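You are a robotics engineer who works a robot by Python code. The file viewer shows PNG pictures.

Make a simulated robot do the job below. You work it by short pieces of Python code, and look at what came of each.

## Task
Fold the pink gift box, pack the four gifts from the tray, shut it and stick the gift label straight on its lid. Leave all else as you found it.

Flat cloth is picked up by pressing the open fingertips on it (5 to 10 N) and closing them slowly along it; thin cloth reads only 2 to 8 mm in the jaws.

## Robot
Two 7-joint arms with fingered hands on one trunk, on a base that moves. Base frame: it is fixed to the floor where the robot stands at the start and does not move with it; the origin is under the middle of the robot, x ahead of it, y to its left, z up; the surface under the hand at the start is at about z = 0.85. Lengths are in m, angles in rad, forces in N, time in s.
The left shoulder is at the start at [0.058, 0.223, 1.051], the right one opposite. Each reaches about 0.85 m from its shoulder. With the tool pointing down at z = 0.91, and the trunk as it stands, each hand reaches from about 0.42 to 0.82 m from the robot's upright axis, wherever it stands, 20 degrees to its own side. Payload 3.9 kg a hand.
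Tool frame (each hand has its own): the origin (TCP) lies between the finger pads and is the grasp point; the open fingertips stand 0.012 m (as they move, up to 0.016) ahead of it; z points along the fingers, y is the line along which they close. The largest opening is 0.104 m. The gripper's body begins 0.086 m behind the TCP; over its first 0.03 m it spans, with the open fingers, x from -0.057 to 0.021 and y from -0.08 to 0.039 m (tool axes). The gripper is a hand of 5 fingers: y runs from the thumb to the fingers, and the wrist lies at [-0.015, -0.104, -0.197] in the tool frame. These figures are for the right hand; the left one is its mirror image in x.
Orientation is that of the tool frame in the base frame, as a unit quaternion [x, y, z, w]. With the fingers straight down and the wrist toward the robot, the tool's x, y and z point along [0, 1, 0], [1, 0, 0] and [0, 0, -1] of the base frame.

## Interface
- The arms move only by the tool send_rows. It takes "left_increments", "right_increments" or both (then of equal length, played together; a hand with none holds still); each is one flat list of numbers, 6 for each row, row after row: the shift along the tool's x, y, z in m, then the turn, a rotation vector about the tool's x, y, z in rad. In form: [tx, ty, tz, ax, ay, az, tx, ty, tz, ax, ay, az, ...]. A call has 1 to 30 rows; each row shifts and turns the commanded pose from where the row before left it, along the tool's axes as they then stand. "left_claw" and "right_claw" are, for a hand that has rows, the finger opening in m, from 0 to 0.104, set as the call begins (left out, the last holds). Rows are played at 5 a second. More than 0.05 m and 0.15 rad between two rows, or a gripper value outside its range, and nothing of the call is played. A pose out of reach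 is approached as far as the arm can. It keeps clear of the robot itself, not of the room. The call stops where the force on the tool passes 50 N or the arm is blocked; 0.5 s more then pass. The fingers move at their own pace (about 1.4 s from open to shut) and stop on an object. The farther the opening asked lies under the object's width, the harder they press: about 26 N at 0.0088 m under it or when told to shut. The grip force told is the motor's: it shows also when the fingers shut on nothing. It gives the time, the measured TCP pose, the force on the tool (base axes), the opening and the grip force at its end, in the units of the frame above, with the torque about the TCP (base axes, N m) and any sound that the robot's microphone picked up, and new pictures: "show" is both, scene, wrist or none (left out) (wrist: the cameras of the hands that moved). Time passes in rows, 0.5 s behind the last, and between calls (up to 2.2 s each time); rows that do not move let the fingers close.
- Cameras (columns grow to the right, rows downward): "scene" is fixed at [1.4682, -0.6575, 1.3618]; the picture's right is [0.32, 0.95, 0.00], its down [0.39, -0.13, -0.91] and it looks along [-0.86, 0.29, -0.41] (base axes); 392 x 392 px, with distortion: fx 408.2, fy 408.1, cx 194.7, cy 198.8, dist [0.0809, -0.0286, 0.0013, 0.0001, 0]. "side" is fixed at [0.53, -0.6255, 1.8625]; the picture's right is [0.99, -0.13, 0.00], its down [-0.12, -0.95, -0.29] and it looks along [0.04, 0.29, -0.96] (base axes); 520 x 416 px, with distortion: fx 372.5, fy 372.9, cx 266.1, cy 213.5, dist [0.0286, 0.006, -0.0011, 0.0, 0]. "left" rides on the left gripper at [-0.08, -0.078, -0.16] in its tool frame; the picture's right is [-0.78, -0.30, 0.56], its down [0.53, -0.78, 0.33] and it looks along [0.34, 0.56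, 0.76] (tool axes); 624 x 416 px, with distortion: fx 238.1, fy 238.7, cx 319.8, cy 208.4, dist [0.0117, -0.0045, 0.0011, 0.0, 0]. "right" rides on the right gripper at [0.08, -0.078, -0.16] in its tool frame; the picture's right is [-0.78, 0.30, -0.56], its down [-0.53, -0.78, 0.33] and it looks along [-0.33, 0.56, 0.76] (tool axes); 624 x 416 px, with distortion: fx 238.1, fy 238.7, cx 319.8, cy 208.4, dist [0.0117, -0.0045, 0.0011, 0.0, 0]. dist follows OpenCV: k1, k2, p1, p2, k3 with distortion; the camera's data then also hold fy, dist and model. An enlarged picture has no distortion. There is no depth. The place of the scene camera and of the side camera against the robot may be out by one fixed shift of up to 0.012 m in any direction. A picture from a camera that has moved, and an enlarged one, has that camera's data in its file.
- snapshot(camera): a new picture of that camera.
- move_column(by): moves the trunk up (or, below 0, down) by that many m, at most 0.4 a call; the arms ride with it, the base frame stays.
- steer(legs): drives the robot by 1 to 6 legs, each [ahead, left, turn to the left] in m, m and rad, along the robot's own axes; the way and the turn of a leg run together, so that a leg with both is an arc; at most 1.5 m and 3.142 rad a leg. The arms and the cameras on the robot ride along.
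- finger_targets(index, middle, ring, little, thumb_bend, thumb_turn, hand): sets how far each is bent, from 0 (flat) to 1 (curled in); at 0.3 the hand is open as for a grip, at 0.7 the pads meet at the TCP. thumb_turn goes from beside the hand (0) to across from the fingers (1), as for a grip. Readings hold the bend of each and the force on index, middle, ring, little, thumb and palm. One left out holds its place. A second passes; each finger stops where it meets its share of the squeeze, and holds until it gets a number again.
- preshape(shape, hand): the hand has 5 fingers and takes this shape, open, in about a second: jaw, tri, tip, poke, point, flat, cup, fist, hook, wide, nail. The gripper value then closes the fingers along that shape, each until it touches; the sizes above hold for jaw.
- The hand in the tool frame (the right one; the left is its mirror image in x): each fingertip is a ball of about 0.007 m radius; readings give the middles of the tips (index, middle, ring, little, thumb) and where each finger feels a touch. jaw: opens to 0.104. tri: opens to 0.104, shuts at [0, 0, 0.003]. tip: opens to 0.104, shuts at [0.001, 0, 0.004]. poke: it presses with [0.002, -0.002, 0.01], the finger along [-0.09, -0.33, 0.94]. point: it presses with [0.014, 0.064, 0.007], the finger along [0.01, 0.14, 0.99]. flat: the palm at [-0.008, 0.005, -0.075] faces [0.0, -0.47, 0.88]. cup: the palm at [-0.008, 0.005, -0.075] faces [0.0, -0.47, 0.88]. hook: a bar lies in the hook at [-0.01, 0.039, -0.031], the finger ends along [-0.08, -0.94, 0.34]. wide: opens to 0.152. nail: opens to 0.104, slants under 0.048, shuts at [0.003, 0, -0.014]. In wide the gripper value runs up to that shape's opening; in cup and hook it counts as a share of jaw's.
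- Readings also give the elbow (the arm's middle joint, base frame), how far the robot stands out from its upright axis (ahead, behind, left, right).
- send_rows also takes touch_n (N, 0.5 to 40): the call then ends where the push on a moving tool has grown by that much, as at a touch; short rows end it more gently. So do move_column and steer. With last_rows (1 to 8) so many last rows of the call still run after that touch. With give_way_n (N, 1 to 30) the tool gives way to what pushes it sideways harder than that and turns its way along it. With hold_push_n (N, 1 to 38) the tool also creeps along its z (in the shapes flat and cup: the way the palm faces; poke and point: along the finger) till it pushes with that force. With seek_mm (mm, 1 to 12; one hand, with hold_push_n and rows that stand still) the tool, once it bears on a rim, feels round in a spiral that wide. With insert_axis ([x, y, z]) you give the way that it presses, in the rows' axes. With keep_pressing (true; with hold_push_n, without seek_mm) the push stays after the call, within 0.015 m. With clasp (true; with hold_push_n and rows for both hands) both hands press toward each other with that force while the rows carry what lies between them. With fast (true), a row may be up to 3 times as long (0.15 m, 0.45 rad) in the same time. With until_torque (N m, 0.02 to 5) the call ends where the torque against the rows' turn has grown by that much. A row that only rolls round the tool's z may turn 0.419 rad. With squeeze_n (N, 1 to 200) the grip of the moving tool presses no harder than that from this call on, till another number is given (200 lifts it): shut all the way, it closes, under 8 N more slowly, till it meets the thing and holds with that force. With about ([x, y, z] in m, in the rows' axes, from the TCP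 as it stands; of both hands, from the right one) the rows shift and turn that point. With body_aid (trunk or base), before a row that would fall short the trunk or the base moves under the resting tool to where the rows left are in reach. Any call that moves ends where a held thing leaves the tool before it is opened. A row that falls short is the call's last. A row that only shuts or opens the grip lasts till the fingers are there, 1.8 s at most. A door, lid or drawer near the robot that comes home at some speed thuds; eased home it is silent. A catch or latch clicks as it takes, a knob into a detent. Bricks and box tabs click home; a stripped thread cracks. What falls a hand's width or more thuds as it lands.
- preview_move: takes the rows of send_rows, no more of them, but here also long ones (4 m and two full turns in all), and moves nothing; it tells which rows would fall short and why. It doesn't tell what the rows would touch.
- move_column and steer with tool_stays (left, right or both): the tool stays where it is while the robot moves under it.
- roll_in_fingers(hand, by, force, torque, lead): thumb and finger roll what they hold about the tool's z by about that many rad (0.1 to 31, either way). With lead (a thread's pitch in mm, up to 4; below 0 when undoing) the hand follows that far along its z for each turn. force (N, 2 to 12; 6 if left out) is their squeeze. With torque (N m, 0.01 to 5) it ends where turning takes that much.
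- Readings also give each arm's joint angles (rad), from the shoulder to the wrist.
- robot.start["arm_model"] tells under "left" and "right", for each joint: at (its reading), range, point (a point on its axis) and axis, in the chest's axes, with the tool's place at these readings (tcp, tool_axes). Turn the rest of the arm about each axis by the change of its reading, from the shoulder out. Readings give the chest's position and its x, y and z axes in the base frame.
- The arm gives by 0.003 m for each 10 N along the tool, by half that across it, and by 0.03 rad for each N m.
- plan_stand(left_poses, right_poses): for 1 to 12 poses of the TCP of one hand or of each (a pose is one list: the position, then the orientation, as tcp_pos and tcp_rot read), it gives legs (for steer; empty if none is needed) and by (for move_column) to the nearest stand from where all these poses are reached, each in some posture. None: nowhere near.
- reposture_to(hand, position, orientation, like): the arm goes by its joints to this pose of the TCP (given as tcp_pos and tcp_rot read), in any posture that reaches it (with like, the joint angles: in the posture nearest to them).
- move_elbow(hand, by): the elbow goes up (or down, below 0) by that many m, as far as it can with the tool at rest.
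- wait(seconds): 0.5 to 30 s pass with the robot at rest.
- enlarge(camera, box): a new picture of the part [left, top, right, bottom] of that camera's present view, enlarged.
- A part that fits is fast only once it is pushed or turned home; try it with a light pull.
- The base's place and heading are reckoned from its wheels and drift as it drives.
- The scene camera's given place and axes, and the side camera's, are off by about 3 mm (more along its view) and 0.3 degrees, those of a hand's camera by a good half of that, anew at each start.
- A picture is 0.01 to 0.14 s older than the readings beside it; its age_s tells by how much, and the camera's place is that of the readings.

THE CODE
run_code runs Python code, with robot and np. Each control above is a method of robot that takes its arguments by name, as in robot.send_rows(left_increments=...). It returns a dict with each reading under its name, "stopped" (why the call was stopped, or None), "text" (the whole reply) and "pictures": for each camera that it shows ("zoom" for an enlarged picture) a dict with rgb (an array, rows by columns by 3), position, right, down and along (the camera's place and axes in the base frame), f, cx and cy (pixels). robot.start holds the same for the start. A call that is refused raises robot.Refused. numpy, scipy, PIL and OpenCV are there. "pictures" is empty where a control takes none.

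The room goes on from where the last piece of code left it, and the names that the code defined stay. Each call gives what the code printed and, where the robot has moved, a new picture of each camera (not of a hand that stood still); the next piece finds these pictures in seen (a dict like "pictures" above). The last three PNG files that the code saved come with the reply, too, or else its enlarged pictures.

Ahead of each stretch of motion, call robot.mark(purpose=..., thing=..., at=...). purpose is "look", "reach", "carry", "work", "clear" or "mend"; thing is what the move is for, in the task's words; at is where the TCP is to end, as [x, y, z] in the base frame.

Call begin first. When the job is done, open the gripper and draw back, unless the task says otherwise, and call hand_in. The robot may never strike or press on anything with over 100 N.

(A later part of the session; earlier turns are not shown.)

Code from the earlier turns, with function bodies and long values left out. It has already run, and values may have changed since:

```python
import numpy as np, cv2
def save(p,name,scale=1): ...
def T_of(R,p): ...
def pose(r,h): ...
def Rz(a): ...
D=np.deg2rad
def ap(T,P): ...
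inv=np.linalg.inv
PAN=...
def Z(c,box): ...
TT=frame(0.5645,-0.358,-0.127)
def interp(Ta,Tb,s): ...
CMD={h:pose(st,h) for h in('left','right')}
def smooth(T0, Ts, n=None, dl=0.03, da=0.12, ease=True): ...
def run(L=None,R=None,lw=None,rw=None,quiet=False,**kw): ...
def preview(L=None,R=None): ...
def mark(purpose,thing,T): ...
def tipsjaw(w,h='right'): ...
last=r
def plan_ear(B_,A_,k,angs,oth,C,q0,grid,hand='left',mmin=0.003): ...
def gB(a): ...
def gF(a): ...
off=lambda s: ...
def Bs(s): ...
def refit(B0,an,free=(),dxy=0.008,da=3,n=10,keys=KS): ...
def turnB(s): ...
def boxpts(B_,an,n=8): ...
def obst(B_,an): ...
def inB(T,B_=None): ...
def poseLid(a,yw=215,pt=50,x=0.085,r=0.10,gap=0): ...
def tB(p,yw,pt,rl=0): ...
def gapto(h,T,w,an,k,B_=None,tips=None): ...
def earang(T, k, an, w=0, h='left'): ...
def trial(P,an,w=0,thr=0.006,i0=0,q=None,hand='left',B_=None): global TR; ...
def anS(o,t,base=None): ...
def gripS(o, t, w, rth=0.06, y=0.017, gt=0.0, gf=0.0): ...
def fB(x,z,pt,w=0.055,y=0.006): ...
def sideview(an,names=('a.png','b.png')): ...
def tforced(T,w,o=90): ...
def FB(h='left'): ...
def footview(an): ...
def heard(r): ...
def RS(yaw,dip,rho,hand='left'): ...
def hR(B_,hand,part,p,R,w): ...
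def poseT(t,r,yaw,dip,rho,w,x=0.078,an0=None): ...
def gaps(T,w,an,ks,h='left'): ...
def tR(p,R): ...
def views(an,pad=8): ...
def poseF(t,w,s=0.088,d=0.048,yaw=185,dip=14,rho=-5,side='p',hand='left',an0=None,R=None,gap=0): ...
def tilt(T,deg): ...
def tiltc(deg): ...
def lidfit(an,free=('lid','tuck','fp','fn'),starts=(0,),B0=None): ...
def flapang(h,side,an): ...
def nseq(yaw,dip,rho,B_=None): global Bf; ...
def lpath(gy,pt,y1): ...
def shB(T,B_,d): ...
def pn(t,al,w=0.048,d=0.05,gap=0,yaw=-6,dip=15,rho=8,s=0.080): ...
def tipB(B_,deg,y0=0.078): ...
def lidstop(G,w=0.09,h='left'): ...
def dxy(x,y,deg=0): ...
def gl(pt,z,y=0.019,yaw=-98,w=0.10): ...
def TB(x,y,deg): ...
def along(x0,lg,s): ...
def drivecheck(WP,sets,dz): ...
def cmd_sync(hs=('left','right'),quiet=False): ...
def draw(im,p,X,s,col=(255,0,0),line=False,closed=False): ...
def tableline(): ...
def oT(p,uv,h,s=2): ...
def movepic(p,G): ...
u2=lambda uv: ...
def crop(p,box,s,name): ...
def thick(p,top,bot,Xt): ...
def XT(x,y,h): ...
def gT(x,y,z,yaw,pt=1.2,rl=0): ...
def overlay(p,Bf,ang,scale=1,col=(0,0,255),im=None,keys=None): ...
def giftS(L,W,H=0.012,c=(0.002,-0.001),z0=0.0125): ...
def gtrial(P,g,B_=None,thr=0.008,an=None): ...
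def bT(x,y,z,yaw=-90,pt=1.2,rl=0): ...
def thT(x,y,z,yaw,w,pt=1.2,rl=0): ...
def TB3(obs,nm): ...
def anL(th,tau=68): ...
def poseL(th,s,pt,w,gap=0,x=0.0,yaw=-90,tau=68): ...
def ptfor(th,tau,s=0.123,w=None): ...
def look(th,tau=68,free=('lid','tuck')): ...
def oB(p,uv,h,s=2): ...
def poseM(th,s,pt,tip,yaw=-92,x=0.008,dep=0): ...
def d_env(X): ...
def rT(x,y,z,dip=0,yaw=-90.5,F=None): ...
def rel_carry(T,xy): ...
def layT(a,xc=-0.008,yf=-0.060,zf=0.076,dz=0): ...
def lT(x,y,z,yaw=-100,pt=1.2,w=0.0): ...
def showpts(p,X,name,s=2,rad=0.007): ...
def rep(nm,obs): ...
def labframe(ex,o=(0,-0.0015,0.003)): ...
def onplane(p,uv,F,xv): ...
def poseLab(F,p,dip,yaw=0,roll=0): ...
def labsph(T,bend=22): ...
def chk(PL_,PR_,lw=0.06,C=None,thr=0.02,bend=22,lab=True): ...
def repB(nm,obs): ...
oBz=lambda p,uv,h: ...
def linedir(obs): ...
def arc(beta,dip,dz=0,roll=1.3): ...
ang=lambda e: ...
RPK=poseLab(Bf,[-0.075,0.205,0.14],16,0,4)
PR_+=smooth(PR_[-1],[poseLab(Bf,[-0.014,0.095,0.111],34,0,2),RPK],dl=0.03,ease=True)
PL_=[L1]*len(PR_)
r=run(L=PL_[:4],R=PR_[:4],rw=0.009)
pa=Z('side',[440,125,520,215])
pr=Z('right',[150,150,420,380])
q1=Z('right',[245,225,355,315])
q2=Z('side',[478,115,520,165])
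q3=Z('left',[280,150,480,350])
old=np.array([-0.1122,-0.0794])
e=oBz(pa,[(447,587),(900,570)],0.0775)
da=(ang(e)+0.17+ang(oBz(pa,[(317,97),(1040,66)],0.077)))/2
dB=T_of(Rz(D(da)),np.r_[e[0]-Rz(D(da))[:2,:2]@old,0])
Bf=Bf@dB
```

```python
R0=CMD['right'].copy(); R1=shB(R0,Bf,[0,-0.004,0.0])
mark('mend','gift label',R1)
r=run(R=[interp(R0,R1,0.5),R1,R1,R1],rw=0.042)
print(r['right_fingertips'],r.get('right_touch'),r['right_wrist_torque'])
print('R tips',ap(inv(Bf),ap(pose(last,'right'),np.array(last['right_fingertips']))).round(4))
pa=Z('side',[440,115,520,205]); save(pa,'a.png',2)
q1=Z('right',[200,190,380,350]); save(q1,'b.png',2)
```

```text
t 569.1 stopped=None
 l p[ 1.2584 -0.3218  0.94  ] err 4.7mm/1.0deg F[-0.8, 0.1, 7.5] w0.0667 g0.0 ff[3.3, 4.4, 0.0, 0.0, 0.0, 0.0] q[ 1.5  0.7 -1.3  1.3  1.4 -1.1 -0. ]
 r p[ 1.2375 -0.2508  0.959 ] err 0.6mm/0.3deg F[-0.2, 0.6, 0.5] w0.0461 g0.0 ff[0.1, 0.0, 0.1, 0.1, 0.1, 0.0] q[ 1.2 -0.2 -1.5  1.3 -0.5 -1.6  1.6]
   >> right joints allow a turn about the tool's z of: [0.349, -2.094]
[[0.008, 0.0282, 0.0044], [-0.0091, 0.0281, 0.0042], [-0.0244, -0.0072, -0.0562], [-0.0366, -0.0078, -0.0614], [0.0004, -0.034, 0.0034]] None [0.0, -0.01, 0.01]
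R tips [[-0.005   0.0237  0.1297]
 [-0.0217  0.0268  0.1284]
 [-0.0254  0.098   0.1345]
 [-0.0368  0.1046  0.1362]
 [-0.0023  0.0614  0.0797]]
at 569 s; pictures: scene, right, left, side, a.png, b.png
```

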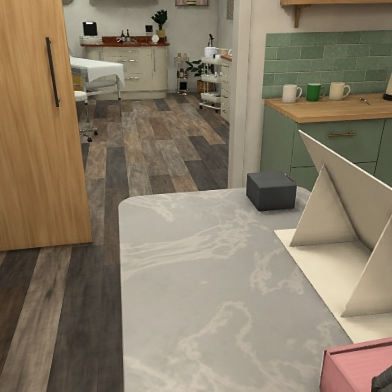

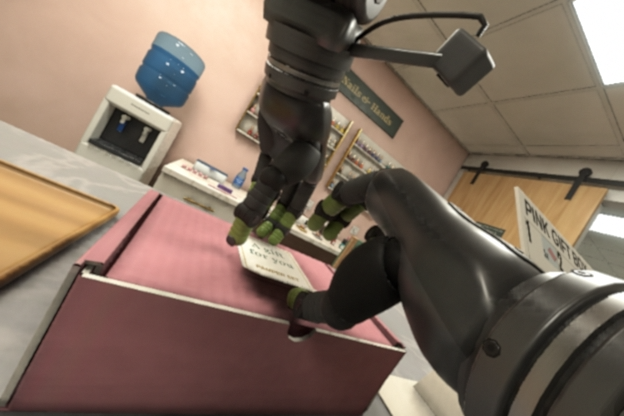

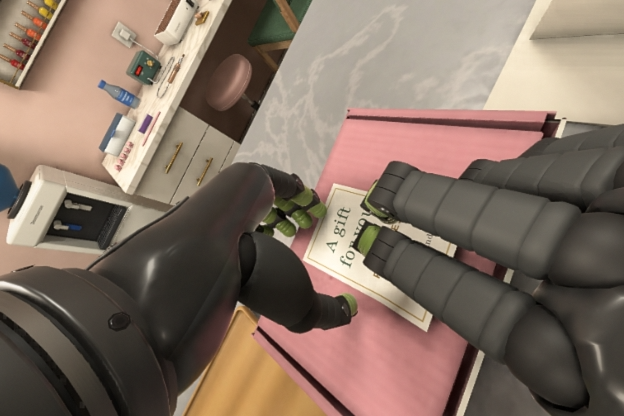

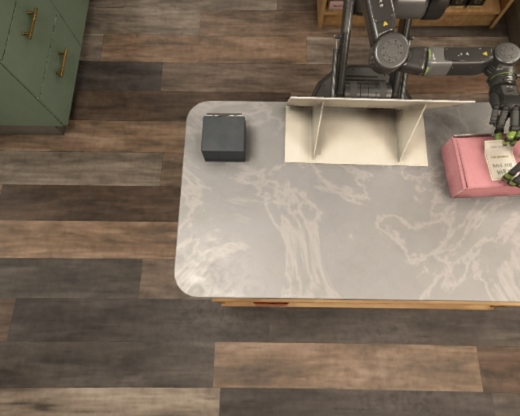

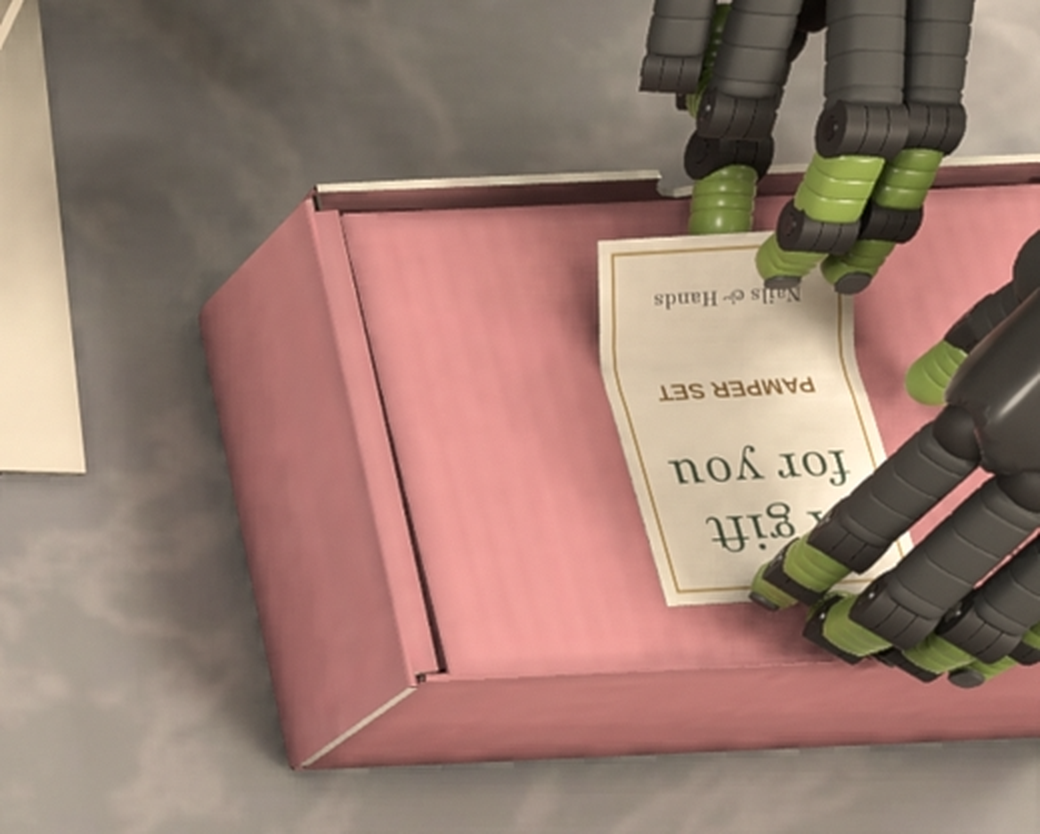

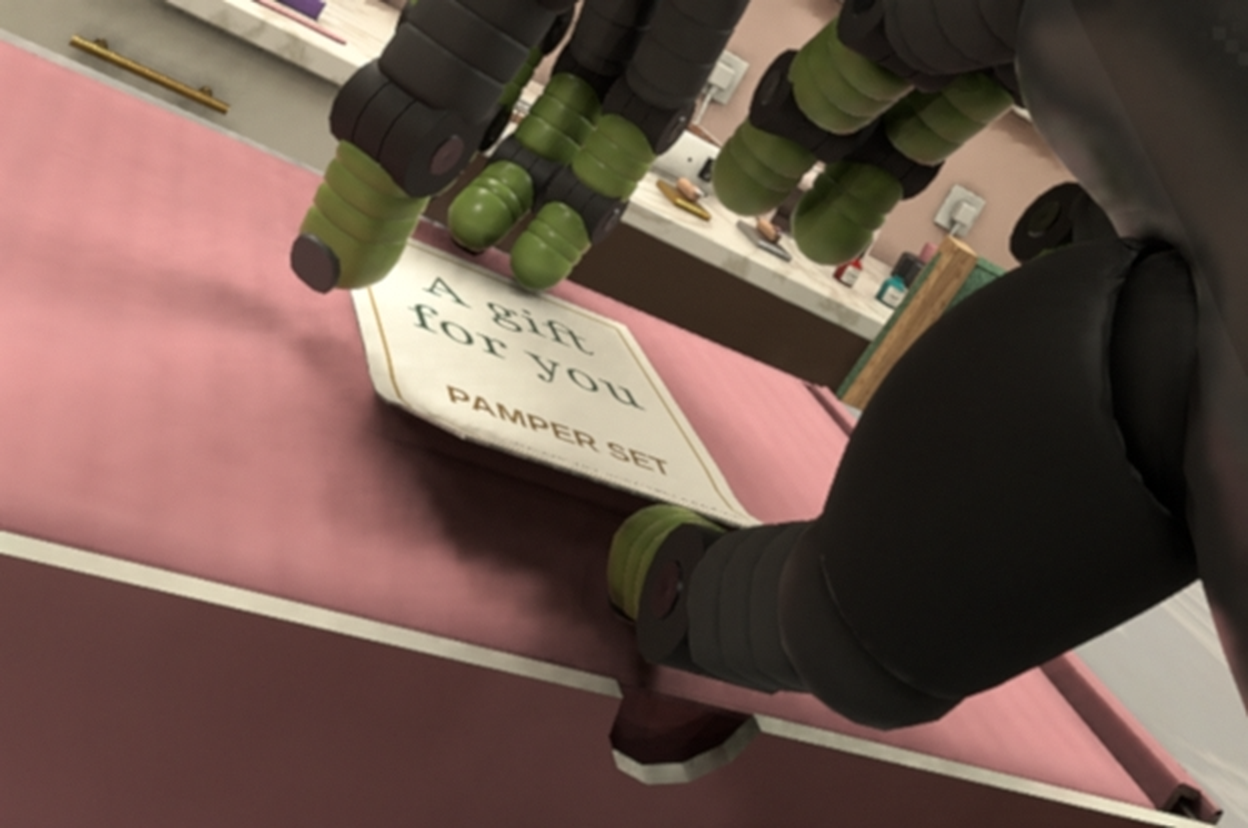

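```python
R0=CMD['right'].copy()
mark('clear','gift label',RPK)
r=run(R=[shB(R0,Bf,v) for v in ([0,0.004,0.002],[0,0.009,0.005],[0,0.014,0.009],[0,0.019,0.013])],touch_n=2.5)
print(r['right_fingertips'],r.get('right_touch'))
pa=Z('side',[440,115,520,205]); save(pa,'a.png',2)
q1=Z('right',[200,190,380,350]); save(q1,'b.png',2)
```

```text
t 570.8 stopped=None
 l p[ 1.2582 -0.3222  0.9396] err 4.5mm/1.0deg F[-1.2, -1.3, 6.9] w0.0632 g0.0 ff[0.0, 6.6, 0.0, 0.0, 0.1, 0.0] q[ 1.5  0.7 -1.3  1.3  1.4 -1.1 -0. ]
 r p[ 1.2379 -0.2314  0.9726] err 1.7mm/0.3deg F[0.9, -0.7, -1.2] w0.0422 g0.1 ff[0.0, 0.1, 0.0, 0.0, 0.1, 0.0] q[ 1.2 -0.2 -1.5  1.4 -0.5 -1.7  1.6]
   >> right joints allow a turn about the tool's z of: [0.349, -3.142]
[[0.008, 0.0282, 0.0044], [-0.0091, 0.0281, 0.0042], [-0.0244, -0.0072, -0.0562], [-0.0366, -0.0078, -0.0614], [0.001, -0.0295, 0.0028]] None
at 571 s; pictures: scene, right, left, side, a.png, b.png
```

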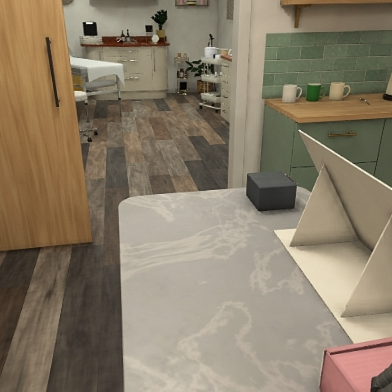

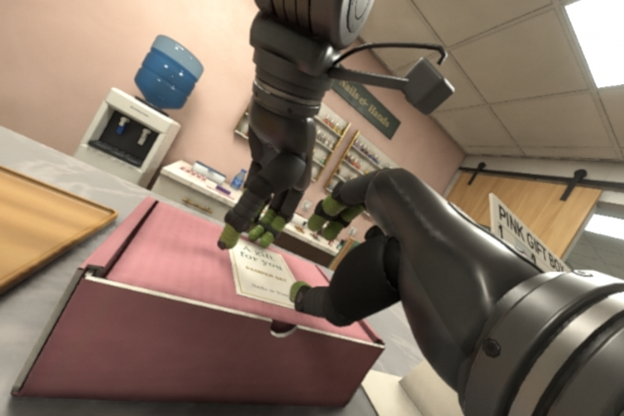

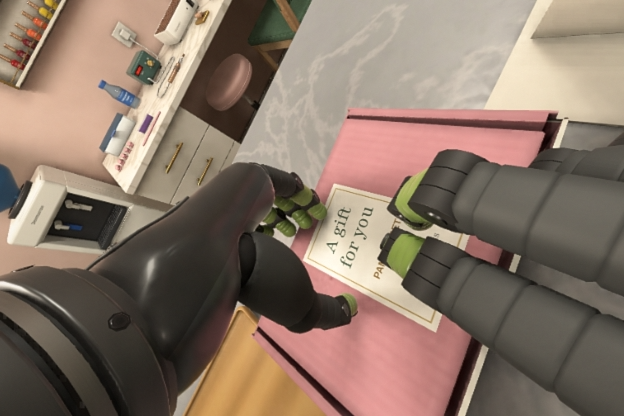

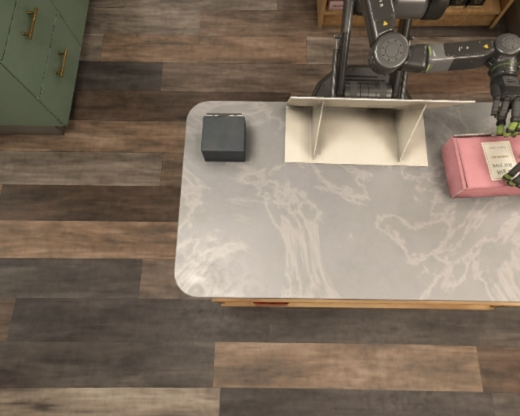

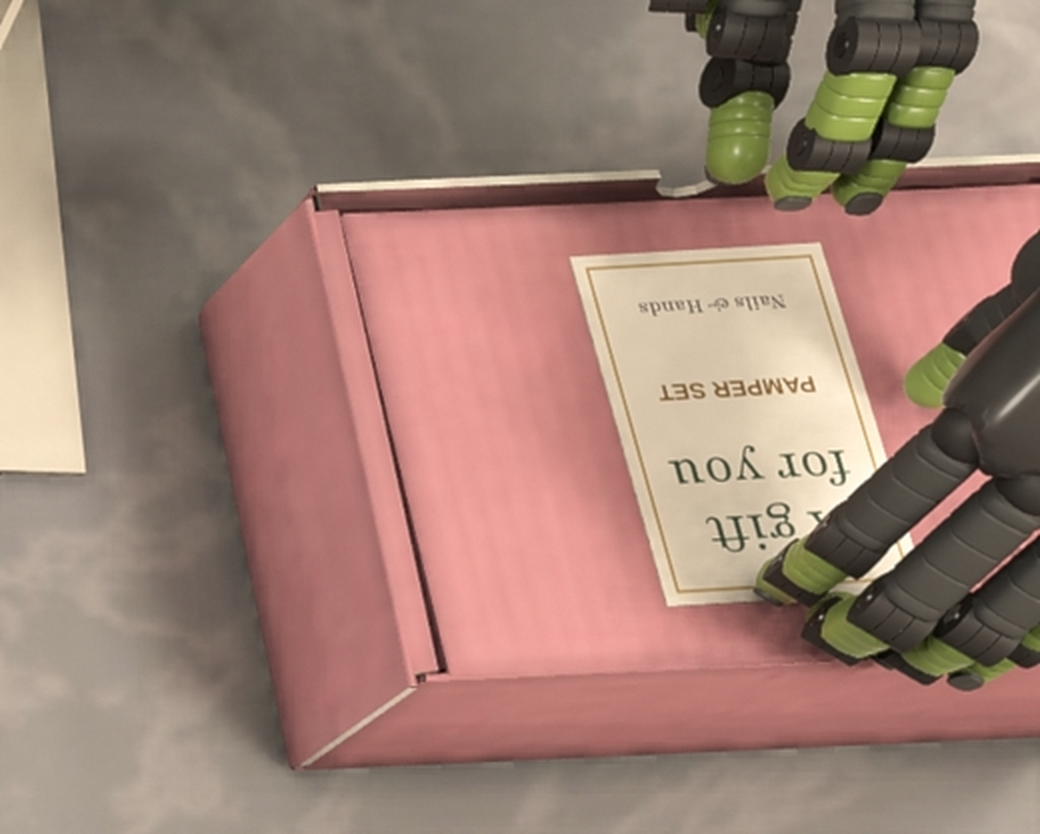

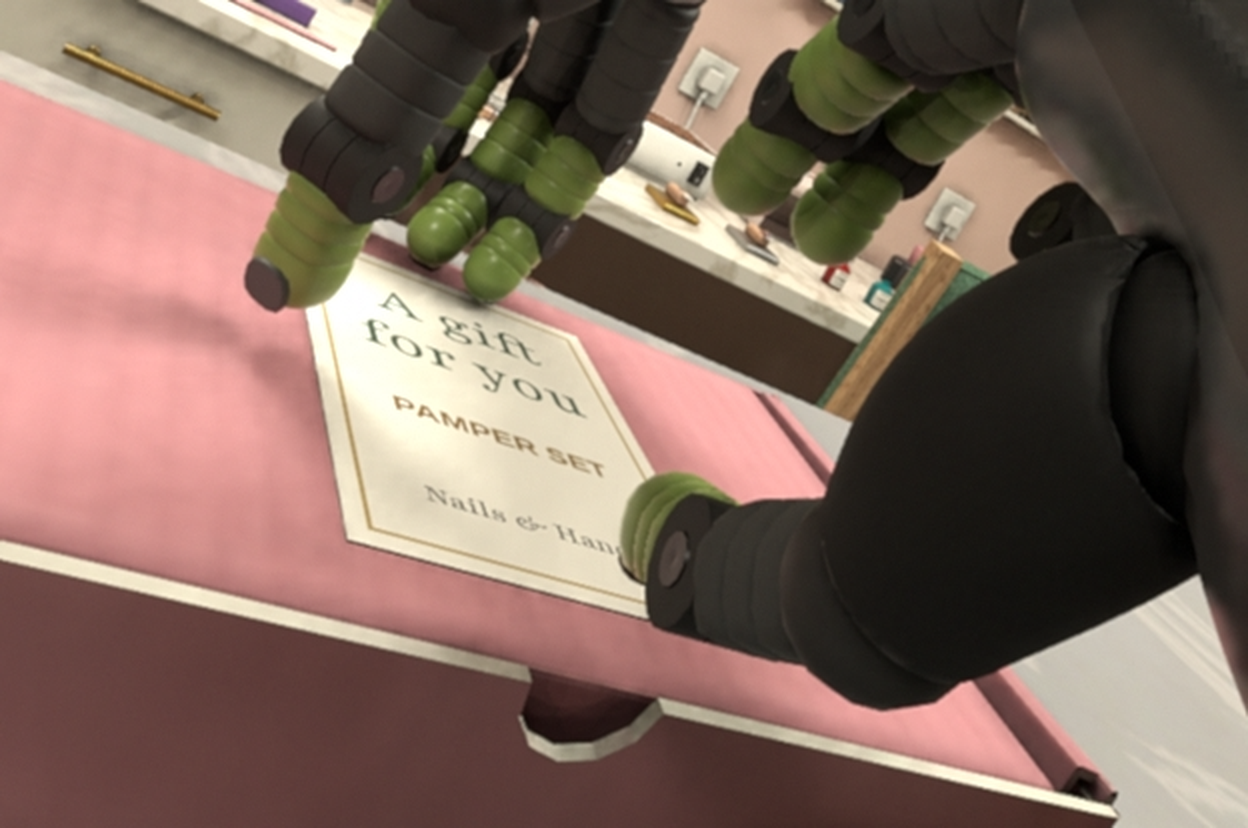

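```python
cmd_sync()
RT=np.array(last['right_fingertips'])
RPK=poseLab(TT,[0.50,0.345,0.30],10,12,6)
PR_=smooth(CMD['right'],[poseLab(Bf,[-0.03,0.135,0.14],27,2,2),poseLab(TT,[0.55,0.345,0.21],16,8,5),RPK],dl=0.035)
YW,PT=-100,-8
zc=lambda y: 0.0813-0.035*y
def dabT(x,y,h): return lT(x,y,zc(y)+h,YW,PT,0.064)
pts=[(0.015,-0.039),(-0.024,-0.039),(-0.024,0.001),(0.015,0.001),(0.015,0.040),(-0.024,0.040)]
L0=CMD['left'].copy(); U=shB(L0,Bf,[0,0,0.014])
n=len(PR_); print(n)
PL_=[shB(L0,Bf,[0,0,0.007]),U]+smooth(U,[dabT(*pts[0],0.013)],n=n-4)+[dabT(*pts[0],0.003),dabT(*pts[0],-0.004)]
chk(PL_,PR_,lw=0.064,thr=0.004,lab=False); r_=preview(L=PL_,R=PR_)
print('dabs'); chk([dabT(*p,0) for p in pts],[RPK]*6,lw=0.064,thr=0.008,lab=False)
print(ap(inv(Bf)@dabT(0,0,0),tipsjaw(0.064,'left')).round(4))
```

```text
left cmd-meas [ 0.6  1.4 -4. ] 1.01 deg
right cmd-meas [ 1.1 -0.7 -0.8] 0.25 deg
11
0 L ['middleTip-lid 1'] R [] lab [] err 0 0
9 L ['middleTip-lid 1'] R [] lab [] err 0 0
10 L ['middleTip-lid -6'] R [] lab [] err 0 0
ql [ 1.56  0.7  -1.38  1.48  1.17 -1.31  0.69] qr [ 0.81  0.14 -1.15  2.37 -0.98 -1.36  0.94] elbows [0.89 0.46 0.26] [0.23 0.51 0.04]
every row is in reach
dabs
0 L ['middleTip-lid -2'] R [] lab [] err 0 0
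1 L ['middleTip-lid -2'] R [] lab [] err 0 0
2 L ['middleTip-lid -4'] R [] lab [] err 0 0
3 L ['middleTip-lid -4'] R [] lab [] err 0 0
4 L ['middleTip-lid -5'] R [] lab [] err 0 0
5 L ['middleTip-lid -5', 'cam-other:thumbTip 34'] R [] lab [] err 0 0
ql [ 1.58  0.75 -1.42  1.81  1.13 -1.4   0.97] qr [ 0.84  0.15 -1.17  2.37 -0.98 -1.39  0.96] elbows [0.91 0.47 0.26] [0.22 0.51 0.05]
[[-0.0079  0.0013  0.0816]
 [ 0.0089 -0.0015  0.0811]
 [ 0.0253 -0.006   0.0849]
 [ 0.0398 -0.0105  0.0989]
 [ 0.0116  0.0772  0.0936]]
at 571 s; pictures: scene, side
```

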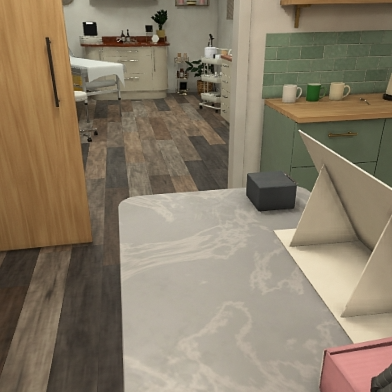

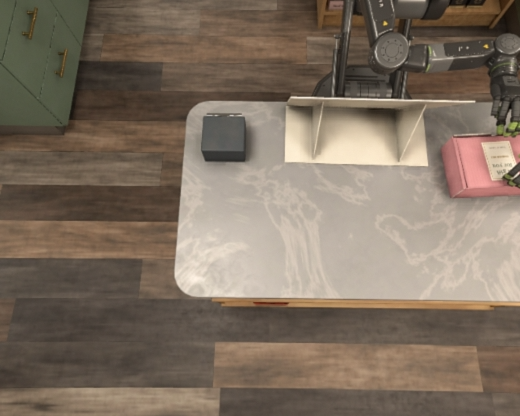

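```python
RPK=poseLab(TT,[0.465,0.335,0.315],10,12,6)
PR_=smooth(CMD['right'],[poseLab(Bf,[-0.03,0.135,0.14],27,2,2),poseLab(TT,[0.55,0.345,0.21],16,8,5),RPK],dl=0.035,n=12)
n=len(PR_)
PL_=[shB(L0,Bf,[0,0,0.007]),U]+smooth(U,[dabT(*pts[0],0.013)],n=n-4)+[dabT(*pts[0],0.003),dabT(*pts[0],-0.004)]
chk(PL_,PR_,lw=0.064,thr=-0.01,lab=False)
assert 'every row is in reach' in preview(L=PL_,R=PR_)['text']
mark('work','gift label',PL_[-1])
r=run(L=PL_,R=PR_,rw=0.06)
print(r.get('left_touch'),ap(inv(Bf),ap(pose(last,'left'),np.array(last['left_fingertips']))).round(4)[:2])
pa=Z('side',[440,115,520,205]); save(pa,'a.png',2)
```

```text
ql [ 1.56  0.7  -1.38  1.48  1.17 -1.31  0.69] qr [ 0.82  0.23 -1.05  2.44 -0.86 -1.33  0.92] elbows [0.89 0.46 0.26] [0.2  0.51 0.05]
every row is in reach
t 573.7 stopped=None
 l p[ 1.2614 -0.2982  0.9427] err 4.8mm/0.5deg F[0.9, 0.7, 6.3] w0.0625 g0.1 ff[5.8, 0.8, 0.1, 0.0, 0.0, 0.0] q[ 1.6  0.7 -1.4  1.5  1.2 -1.3  0.7]
 r p[ 1.0822 -0.0971  1.1687] err 1.9mm/0.4deg F[-1.2, 0.7, 0.1] w0.0593 g0.0 ff[0.0, 0.0, 0.0, 0.0, 0.0, 0.0] q[ 1.1  0.3 -1.2  2.4 -0.8 -1.5  1.1]
   >> left joints allow a turn about the tool's z of: [1.571, -1.92]
   >> right joints allow a turn about the tool's z of: [1.222, -0.524]
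[[-0.0102, 0.041, 0.011], [0.009, 0.0387, 0.0122], None, None, None] [[ 0.007  -0.0358  0.0836]
 [ 0.0238 -0.0408  0.0851]]
at 574 s; pictures: scene, right, left, side, a.png
```

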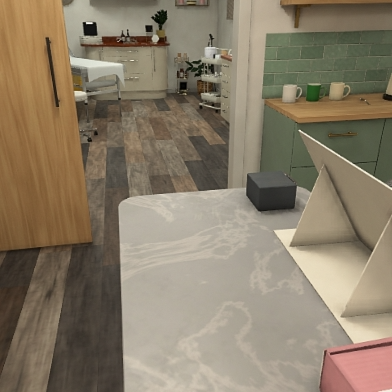

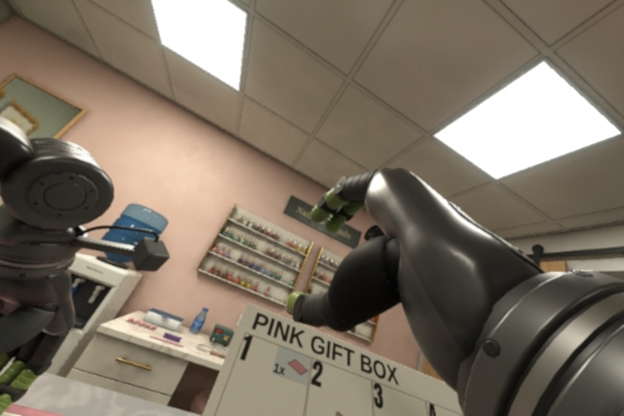

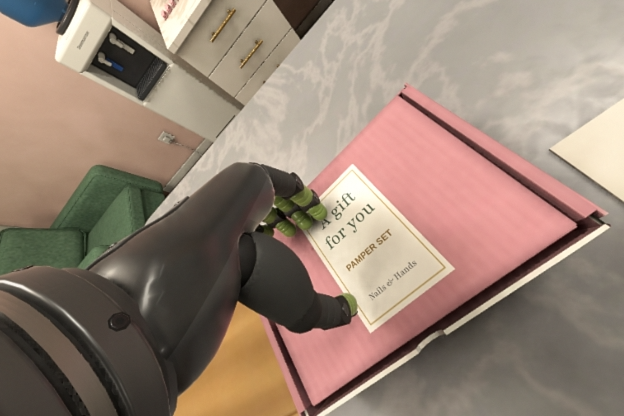

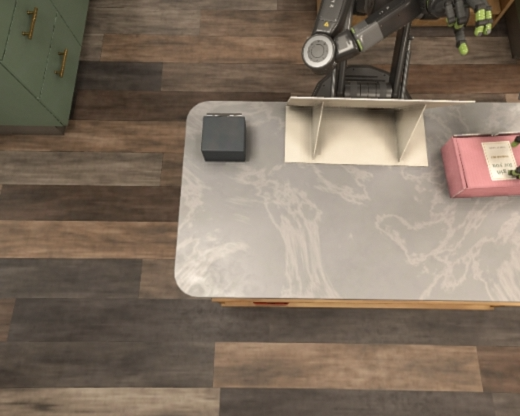

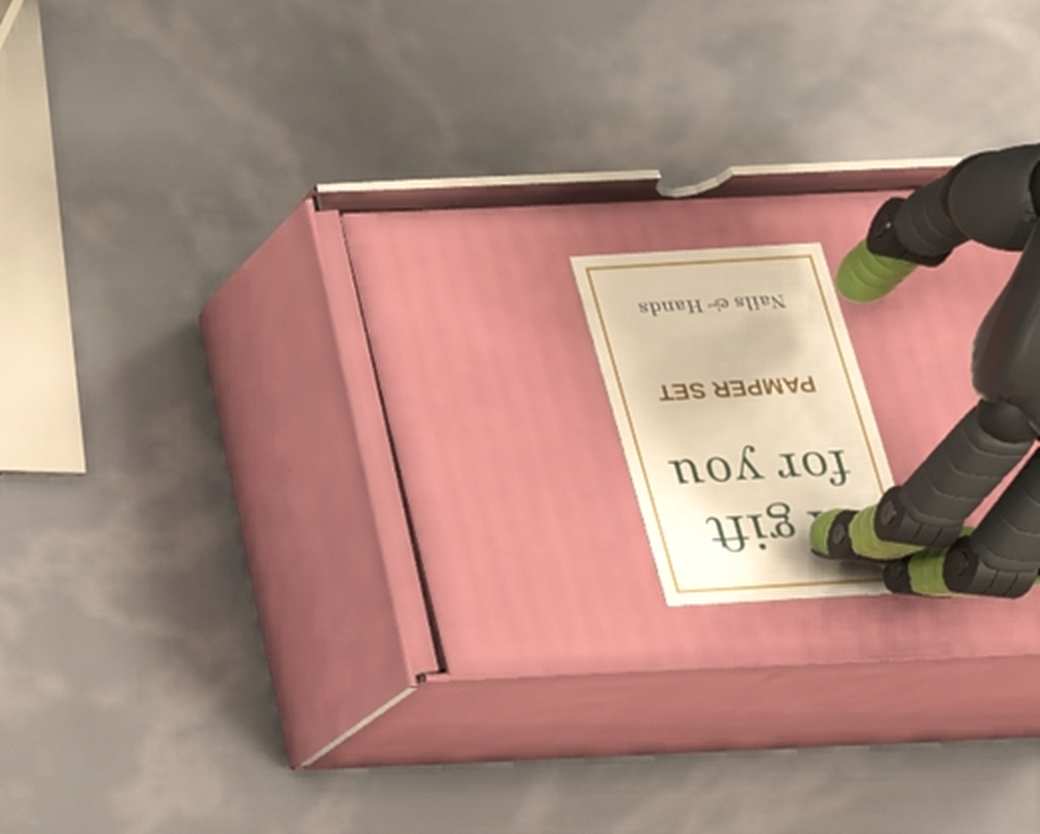

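```python
def dab(a,b,depth=-0.0045):
    m=(np.array(a)+b)/2
    P=[dabT(*a,0.004),dabT(*(0.92*np.array(a)+0.08*np.array(b)),0.011),dabT(*m,0.014),dabT(*b,0.010),dabT(*b,0.002),dabT(*b,depth)]
    mark('work','gift label',P[-1]); r=run(L=P,quiet=True)
    print(b,r['stopped'],r['left_contact_force'],r['left_finger forces'],ap(inv(Bf),ap(pose(last,'left'),np.array(last['left_fingertips']))).round(4)[:2].tolist(),[l for l in r['text'].split('\n') if 'sound' in l or 'heard' in l])
    return r
for a,b in zip(pts,pts[1:]):
    r=dab(a,b)
    if r['stopped'] or np.linalg.norm(r['left_contact_force'])>14: break
pa=Z('side',[440,115,520,205]); save(pa,'a.png',2)
```

```text
(-0.024, -0.039) None [0.1, -0.3, 7.0] [4.4, 2.5, 0.1, 0.1, 0.0, 0.1] [[-0.0327, -0.0372, 0.0841], [-0.016, -0.0395, 0.084]] []
(-0.024, 0.001) None [1.1, 0.2, 6.5] [3.0, 3.4, 0.0, 0.1, 0.0, 0.0] [[-0.0328, 0.0036, 0.0825], [-0.016, 0.0006, 0.0827]] []
(0.015, 0.001) None [0.7, -1.4, 7.4] [2.3, 4.2, 0.0, 0.1, 0.0, 0.0] [[0.0077, 0.0026, 0.0814], [0.0237, 0.0, 0.0816]] []
(0.015, 0.04) None [0.9, -0.9, 6.8] [2.9, 3.8, 0.0, 0.1, 0.0, 0.0] [[0.0095, 0.0412, 0.0809], [0.0247, 0.0378, 0.0808]] []
(-0.024, 0.04) None [1.7, -0.4, 5.7] [2.2, 4.5, 0.1, 0.1, 0.0, 0.1] [[-0.031, 0.042, 0.0801], [-0.0143, 0.039, 0.0812]] []
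at 582 s; pictures: scene, left, side, a.png
```

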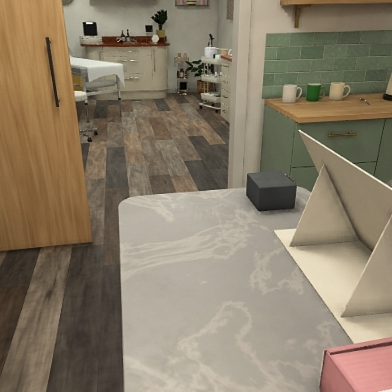

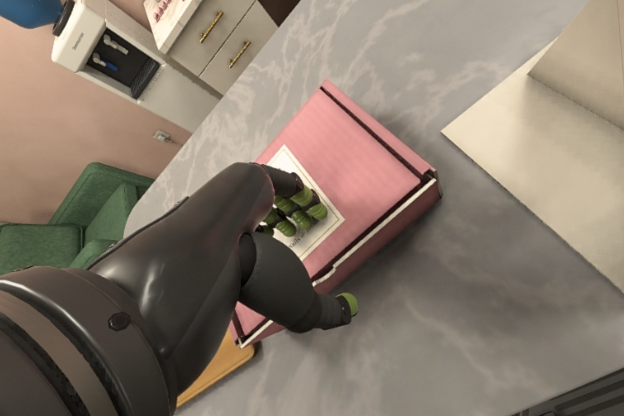

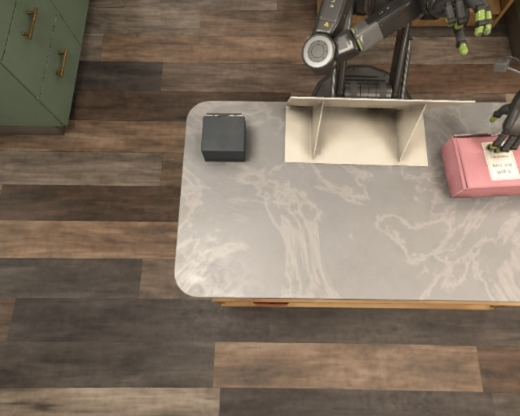

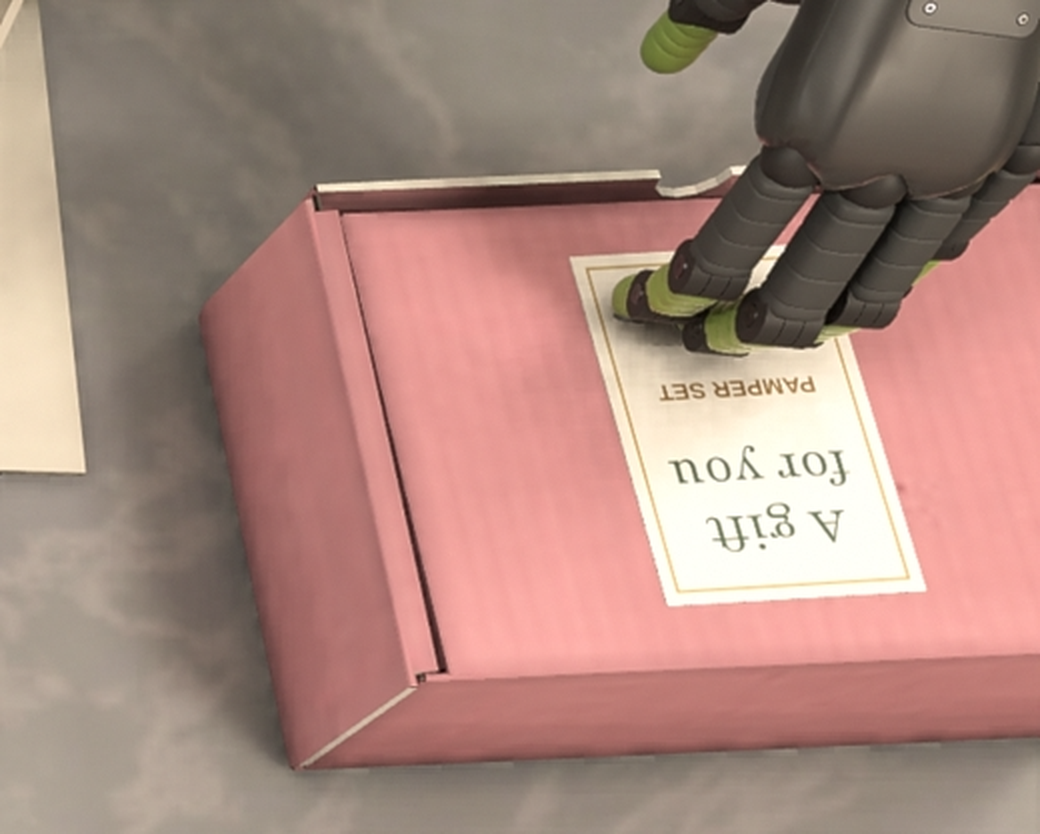

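```python
import linecache,re
ks=sorted([k for k in linecache.cache if re.fullmatch(r'code\d+',k)],key=lambda k:int(k[4:]))
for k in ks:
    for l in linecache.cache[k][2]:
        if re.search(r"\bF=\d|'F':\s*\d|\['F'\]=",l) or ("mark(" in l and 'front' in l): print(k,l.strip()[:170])
print({k:(v[0],np.round(np.array(v[3]),4).tolist()) for k,v in PAN.items()})
ql_=Z('left',[340,140,460,260]); save(ql_,'a.png',2)
ql2=Z('left',[215,300,295,370]); save(ql2,'b.png',1)
```

```text
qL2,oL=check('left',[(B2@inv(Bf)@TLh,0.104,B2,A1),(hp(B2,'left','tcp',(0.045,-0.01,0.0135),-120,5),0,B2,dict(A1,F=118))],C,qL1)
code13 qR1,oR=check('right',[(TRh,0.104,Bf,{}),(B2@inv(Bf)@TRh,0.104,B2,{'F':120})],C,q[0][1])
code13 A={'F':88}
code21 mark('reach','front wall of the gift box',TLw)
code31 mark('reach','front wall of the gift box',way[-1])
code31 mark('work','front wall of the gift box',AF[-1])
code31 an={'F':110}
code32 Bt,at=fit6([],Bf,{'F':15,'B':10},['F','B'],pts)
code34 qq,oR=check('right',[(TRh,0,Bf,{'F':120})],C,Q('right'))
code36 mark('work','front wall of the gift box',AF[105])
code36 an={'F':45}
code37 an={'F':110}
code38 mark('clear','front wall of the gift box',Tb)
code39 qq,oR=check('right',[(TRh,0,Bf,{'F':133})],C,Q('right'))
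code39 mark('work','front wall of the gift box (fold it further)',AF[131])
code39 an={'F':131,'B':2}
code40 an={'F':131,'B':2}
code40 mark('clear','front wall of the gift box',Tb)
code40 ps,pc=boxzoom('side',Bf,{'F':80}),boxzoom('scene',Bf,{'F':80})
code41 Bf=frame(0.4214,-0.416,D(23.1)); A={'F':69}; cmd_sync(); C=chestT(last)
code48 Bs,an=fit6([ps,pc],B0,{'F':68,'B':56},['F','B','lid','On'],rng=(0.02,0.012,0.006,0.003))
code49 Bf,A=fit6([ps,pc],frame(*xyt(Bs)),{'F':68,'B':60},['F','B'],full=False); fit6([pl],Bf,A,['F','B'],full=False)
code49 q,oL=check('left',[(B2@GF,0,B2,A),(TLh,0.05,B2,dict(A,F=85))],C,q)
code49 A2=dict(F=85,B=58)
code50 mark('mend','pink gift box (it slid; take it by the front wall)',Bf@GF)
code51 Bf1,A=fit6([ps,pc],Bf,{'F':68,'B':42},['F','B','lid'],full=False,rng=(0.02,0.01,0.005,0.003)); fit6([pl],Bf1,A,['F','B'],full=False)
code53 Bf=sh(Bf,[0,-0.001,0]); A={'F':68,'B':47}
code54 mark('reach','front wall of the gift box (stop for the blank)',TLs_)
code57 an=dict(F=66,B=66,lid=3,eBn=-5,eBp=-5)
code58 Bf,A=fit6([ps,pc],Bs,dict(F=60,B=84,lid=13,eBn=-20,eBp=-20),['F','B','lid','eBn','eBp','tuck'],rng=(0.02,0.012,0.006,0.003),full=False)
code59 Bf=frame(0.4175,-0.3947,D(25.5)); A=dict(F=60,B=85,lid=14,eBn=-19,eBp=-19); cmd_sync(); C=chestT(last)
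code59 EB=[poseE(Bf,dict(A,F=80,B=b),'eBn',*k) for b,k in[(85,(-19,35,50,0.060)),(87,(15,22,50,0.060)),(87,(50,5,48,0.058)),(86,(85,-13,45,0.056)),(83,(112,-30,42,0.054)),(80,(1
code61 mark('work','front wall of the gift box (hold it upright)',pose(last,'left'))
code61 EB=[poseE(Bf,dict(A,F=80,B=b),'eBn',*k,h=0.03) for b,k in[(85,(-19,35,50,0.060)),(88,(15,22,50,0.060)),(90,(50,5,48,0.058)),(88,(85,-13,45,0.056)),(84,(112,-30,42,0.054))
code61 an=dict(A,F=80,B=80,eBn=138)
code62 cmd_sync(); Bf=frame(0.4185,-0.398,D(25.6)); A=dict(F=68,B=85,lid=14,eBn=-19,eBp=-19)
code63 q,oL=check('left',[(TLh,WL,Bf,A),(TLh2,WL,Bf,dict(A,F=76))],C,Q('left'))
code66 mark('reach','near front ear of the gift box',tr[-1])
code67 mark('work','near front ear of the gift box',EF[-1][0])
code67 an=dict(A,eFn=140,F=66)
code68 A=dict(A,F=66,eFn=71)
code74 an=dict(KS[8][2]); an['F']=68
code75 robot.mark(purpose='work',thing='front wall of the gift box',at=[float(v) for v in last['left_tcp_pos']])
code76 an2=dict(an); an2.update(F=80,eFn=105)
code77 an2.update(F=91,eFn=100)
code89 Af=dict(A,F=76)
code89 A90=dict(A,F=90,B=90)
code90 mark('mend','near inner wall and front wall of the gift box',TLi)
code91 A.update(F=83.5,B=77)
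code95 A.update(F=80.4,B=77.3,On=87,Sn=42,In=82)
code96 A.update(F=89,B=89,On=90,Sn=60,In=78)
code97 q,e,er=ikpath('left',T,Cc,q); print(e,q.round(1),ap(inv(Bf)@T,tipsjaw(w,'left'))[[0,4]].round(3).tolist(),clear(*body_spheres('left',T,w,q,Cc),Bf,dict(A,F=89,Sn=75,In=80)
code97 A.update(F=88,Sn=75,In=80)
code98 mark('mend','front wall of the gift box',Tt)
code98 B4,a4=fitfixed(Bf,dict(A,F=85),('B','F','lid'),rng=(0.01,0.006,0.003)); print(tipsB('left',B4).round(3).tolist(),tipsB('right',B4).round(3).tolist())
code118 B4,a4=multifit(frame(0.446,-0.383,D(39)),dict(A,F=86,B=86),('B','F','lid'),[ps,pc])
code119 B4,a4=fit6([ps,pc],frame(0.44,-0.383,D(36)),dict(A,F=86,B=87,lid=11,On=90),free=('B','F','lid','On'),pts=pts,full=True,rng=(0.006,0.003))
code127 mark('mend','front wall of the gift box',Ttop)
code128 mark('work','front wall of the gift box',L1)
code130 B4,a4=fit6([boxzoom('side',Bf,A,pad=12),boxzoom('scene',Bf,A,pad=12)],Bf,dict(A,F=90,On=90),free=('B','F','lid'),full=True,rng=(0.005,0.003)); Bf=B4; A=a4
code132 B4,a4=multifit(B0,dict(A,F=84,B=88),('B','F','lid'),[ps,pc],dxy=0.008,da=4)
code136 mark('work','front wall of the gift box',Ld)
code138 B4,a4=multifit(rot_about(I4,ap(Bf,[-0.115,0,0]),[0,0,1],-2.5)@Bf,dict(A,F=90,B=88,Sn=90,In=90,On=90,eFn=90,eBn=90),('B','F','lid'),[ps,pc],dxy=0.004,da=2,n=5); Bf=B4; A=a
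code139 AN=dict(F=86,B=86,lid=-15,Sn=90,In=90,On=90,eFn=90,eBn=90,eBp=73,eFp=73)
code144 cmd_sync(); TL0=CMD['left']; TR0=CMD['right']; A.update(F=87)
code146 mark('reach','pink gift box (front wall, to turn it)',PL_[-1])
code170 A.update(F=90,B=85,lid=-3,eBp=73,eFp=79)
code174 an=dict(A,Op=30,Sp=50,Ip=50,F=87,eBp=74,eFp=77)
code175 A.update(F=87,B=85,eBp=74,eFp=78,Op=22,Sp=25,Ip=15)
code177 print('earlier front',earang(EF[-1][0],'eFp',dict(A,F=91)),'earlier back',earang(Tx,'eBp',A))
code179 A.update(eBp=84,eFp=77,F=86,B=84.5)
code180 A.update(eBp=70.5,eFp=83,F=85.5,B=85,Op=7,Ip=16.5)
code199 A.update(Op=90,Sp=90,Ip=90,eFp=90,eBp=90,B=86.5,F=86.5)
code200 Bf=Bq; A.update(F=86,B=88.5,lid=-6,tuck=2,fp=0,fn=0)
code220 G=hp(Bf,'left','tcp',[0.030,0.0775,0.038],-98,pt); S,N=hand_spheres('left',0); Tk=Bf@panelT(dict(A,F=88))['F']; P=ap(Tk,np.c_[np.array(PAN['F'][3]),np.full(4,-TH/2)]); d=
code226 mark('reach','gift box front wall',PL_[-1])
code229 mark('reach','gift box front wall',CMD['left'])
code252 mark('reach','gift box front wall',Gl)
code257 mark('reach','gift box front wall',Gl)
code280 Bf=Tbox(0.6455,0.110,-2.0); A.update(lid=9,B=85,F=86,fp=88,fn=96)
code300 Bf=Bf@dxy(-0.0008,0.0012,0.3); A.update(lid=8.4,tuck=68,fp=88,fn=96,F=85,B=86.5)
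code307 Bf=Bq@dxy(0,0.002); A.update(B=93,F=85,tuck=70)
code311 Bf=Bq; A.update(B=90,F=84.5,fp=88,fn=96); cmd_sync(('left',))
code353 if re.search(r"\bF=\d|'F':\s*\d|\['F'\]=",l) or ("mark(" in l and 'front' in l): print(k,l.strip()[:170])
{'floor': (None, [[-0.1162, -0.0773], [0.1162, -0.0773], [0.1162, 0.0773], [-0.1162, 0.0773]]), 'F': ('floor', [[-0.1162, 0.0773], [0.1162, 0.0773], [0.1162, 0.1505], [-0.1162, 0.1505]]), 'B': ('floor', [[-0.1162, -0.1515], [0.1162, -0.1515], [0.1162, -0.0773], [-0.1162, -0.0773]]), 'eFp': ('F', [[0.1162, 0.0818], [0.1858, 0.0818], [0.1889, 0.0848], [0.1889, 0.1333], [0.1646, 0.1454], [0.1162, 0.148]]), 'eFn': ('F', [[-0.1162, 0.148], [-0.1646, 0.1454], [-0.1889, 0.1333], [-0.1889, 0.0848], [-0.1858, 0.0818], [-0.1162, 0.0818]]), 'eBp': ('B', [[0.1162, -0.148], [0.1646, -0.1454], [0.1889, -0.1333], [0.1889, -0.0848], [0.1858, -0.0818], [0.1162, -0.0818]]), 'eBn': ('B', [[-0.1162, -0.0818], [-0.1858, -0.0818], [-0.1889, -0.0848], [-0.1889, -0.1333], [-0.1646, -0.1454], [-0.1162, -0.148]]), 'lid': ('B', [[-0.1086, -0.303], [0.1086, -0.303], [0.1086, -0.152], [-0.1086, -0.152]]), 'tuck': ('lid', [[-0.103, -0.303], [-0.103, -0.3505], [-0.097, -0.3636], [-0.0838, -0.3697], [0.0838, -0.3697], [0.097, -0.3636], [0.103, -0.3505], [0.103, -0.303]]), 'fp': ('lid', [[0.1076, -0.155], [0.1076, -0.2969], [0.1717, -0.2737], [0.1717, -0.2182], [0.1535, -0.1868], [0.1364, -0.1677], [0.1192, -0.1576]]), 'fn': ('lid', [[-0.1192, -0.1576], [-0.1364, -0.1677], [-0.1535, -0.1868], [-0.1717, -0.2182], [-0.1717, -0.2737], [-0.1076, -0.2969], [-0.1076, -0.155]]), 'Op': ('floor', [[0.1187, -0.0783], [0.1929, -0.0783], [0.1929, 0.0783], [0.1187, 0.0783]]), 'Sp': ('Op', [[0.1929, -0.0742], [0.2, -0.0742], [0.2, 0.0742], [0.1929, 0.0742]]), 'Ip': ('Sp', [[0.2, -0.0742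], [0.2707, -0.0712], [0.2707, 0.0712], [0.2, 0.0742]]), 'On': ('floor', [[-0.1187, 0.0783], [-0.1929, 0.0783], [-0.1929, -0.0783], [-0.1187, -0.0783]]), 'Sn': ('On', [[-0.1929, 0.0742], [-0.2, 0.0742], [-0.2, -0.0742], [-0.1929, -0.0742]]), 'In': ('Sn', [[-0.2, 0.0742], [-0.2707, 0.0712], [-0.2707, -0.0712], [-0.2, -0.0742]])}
at 582 s; pictures: a.png, b.png
```

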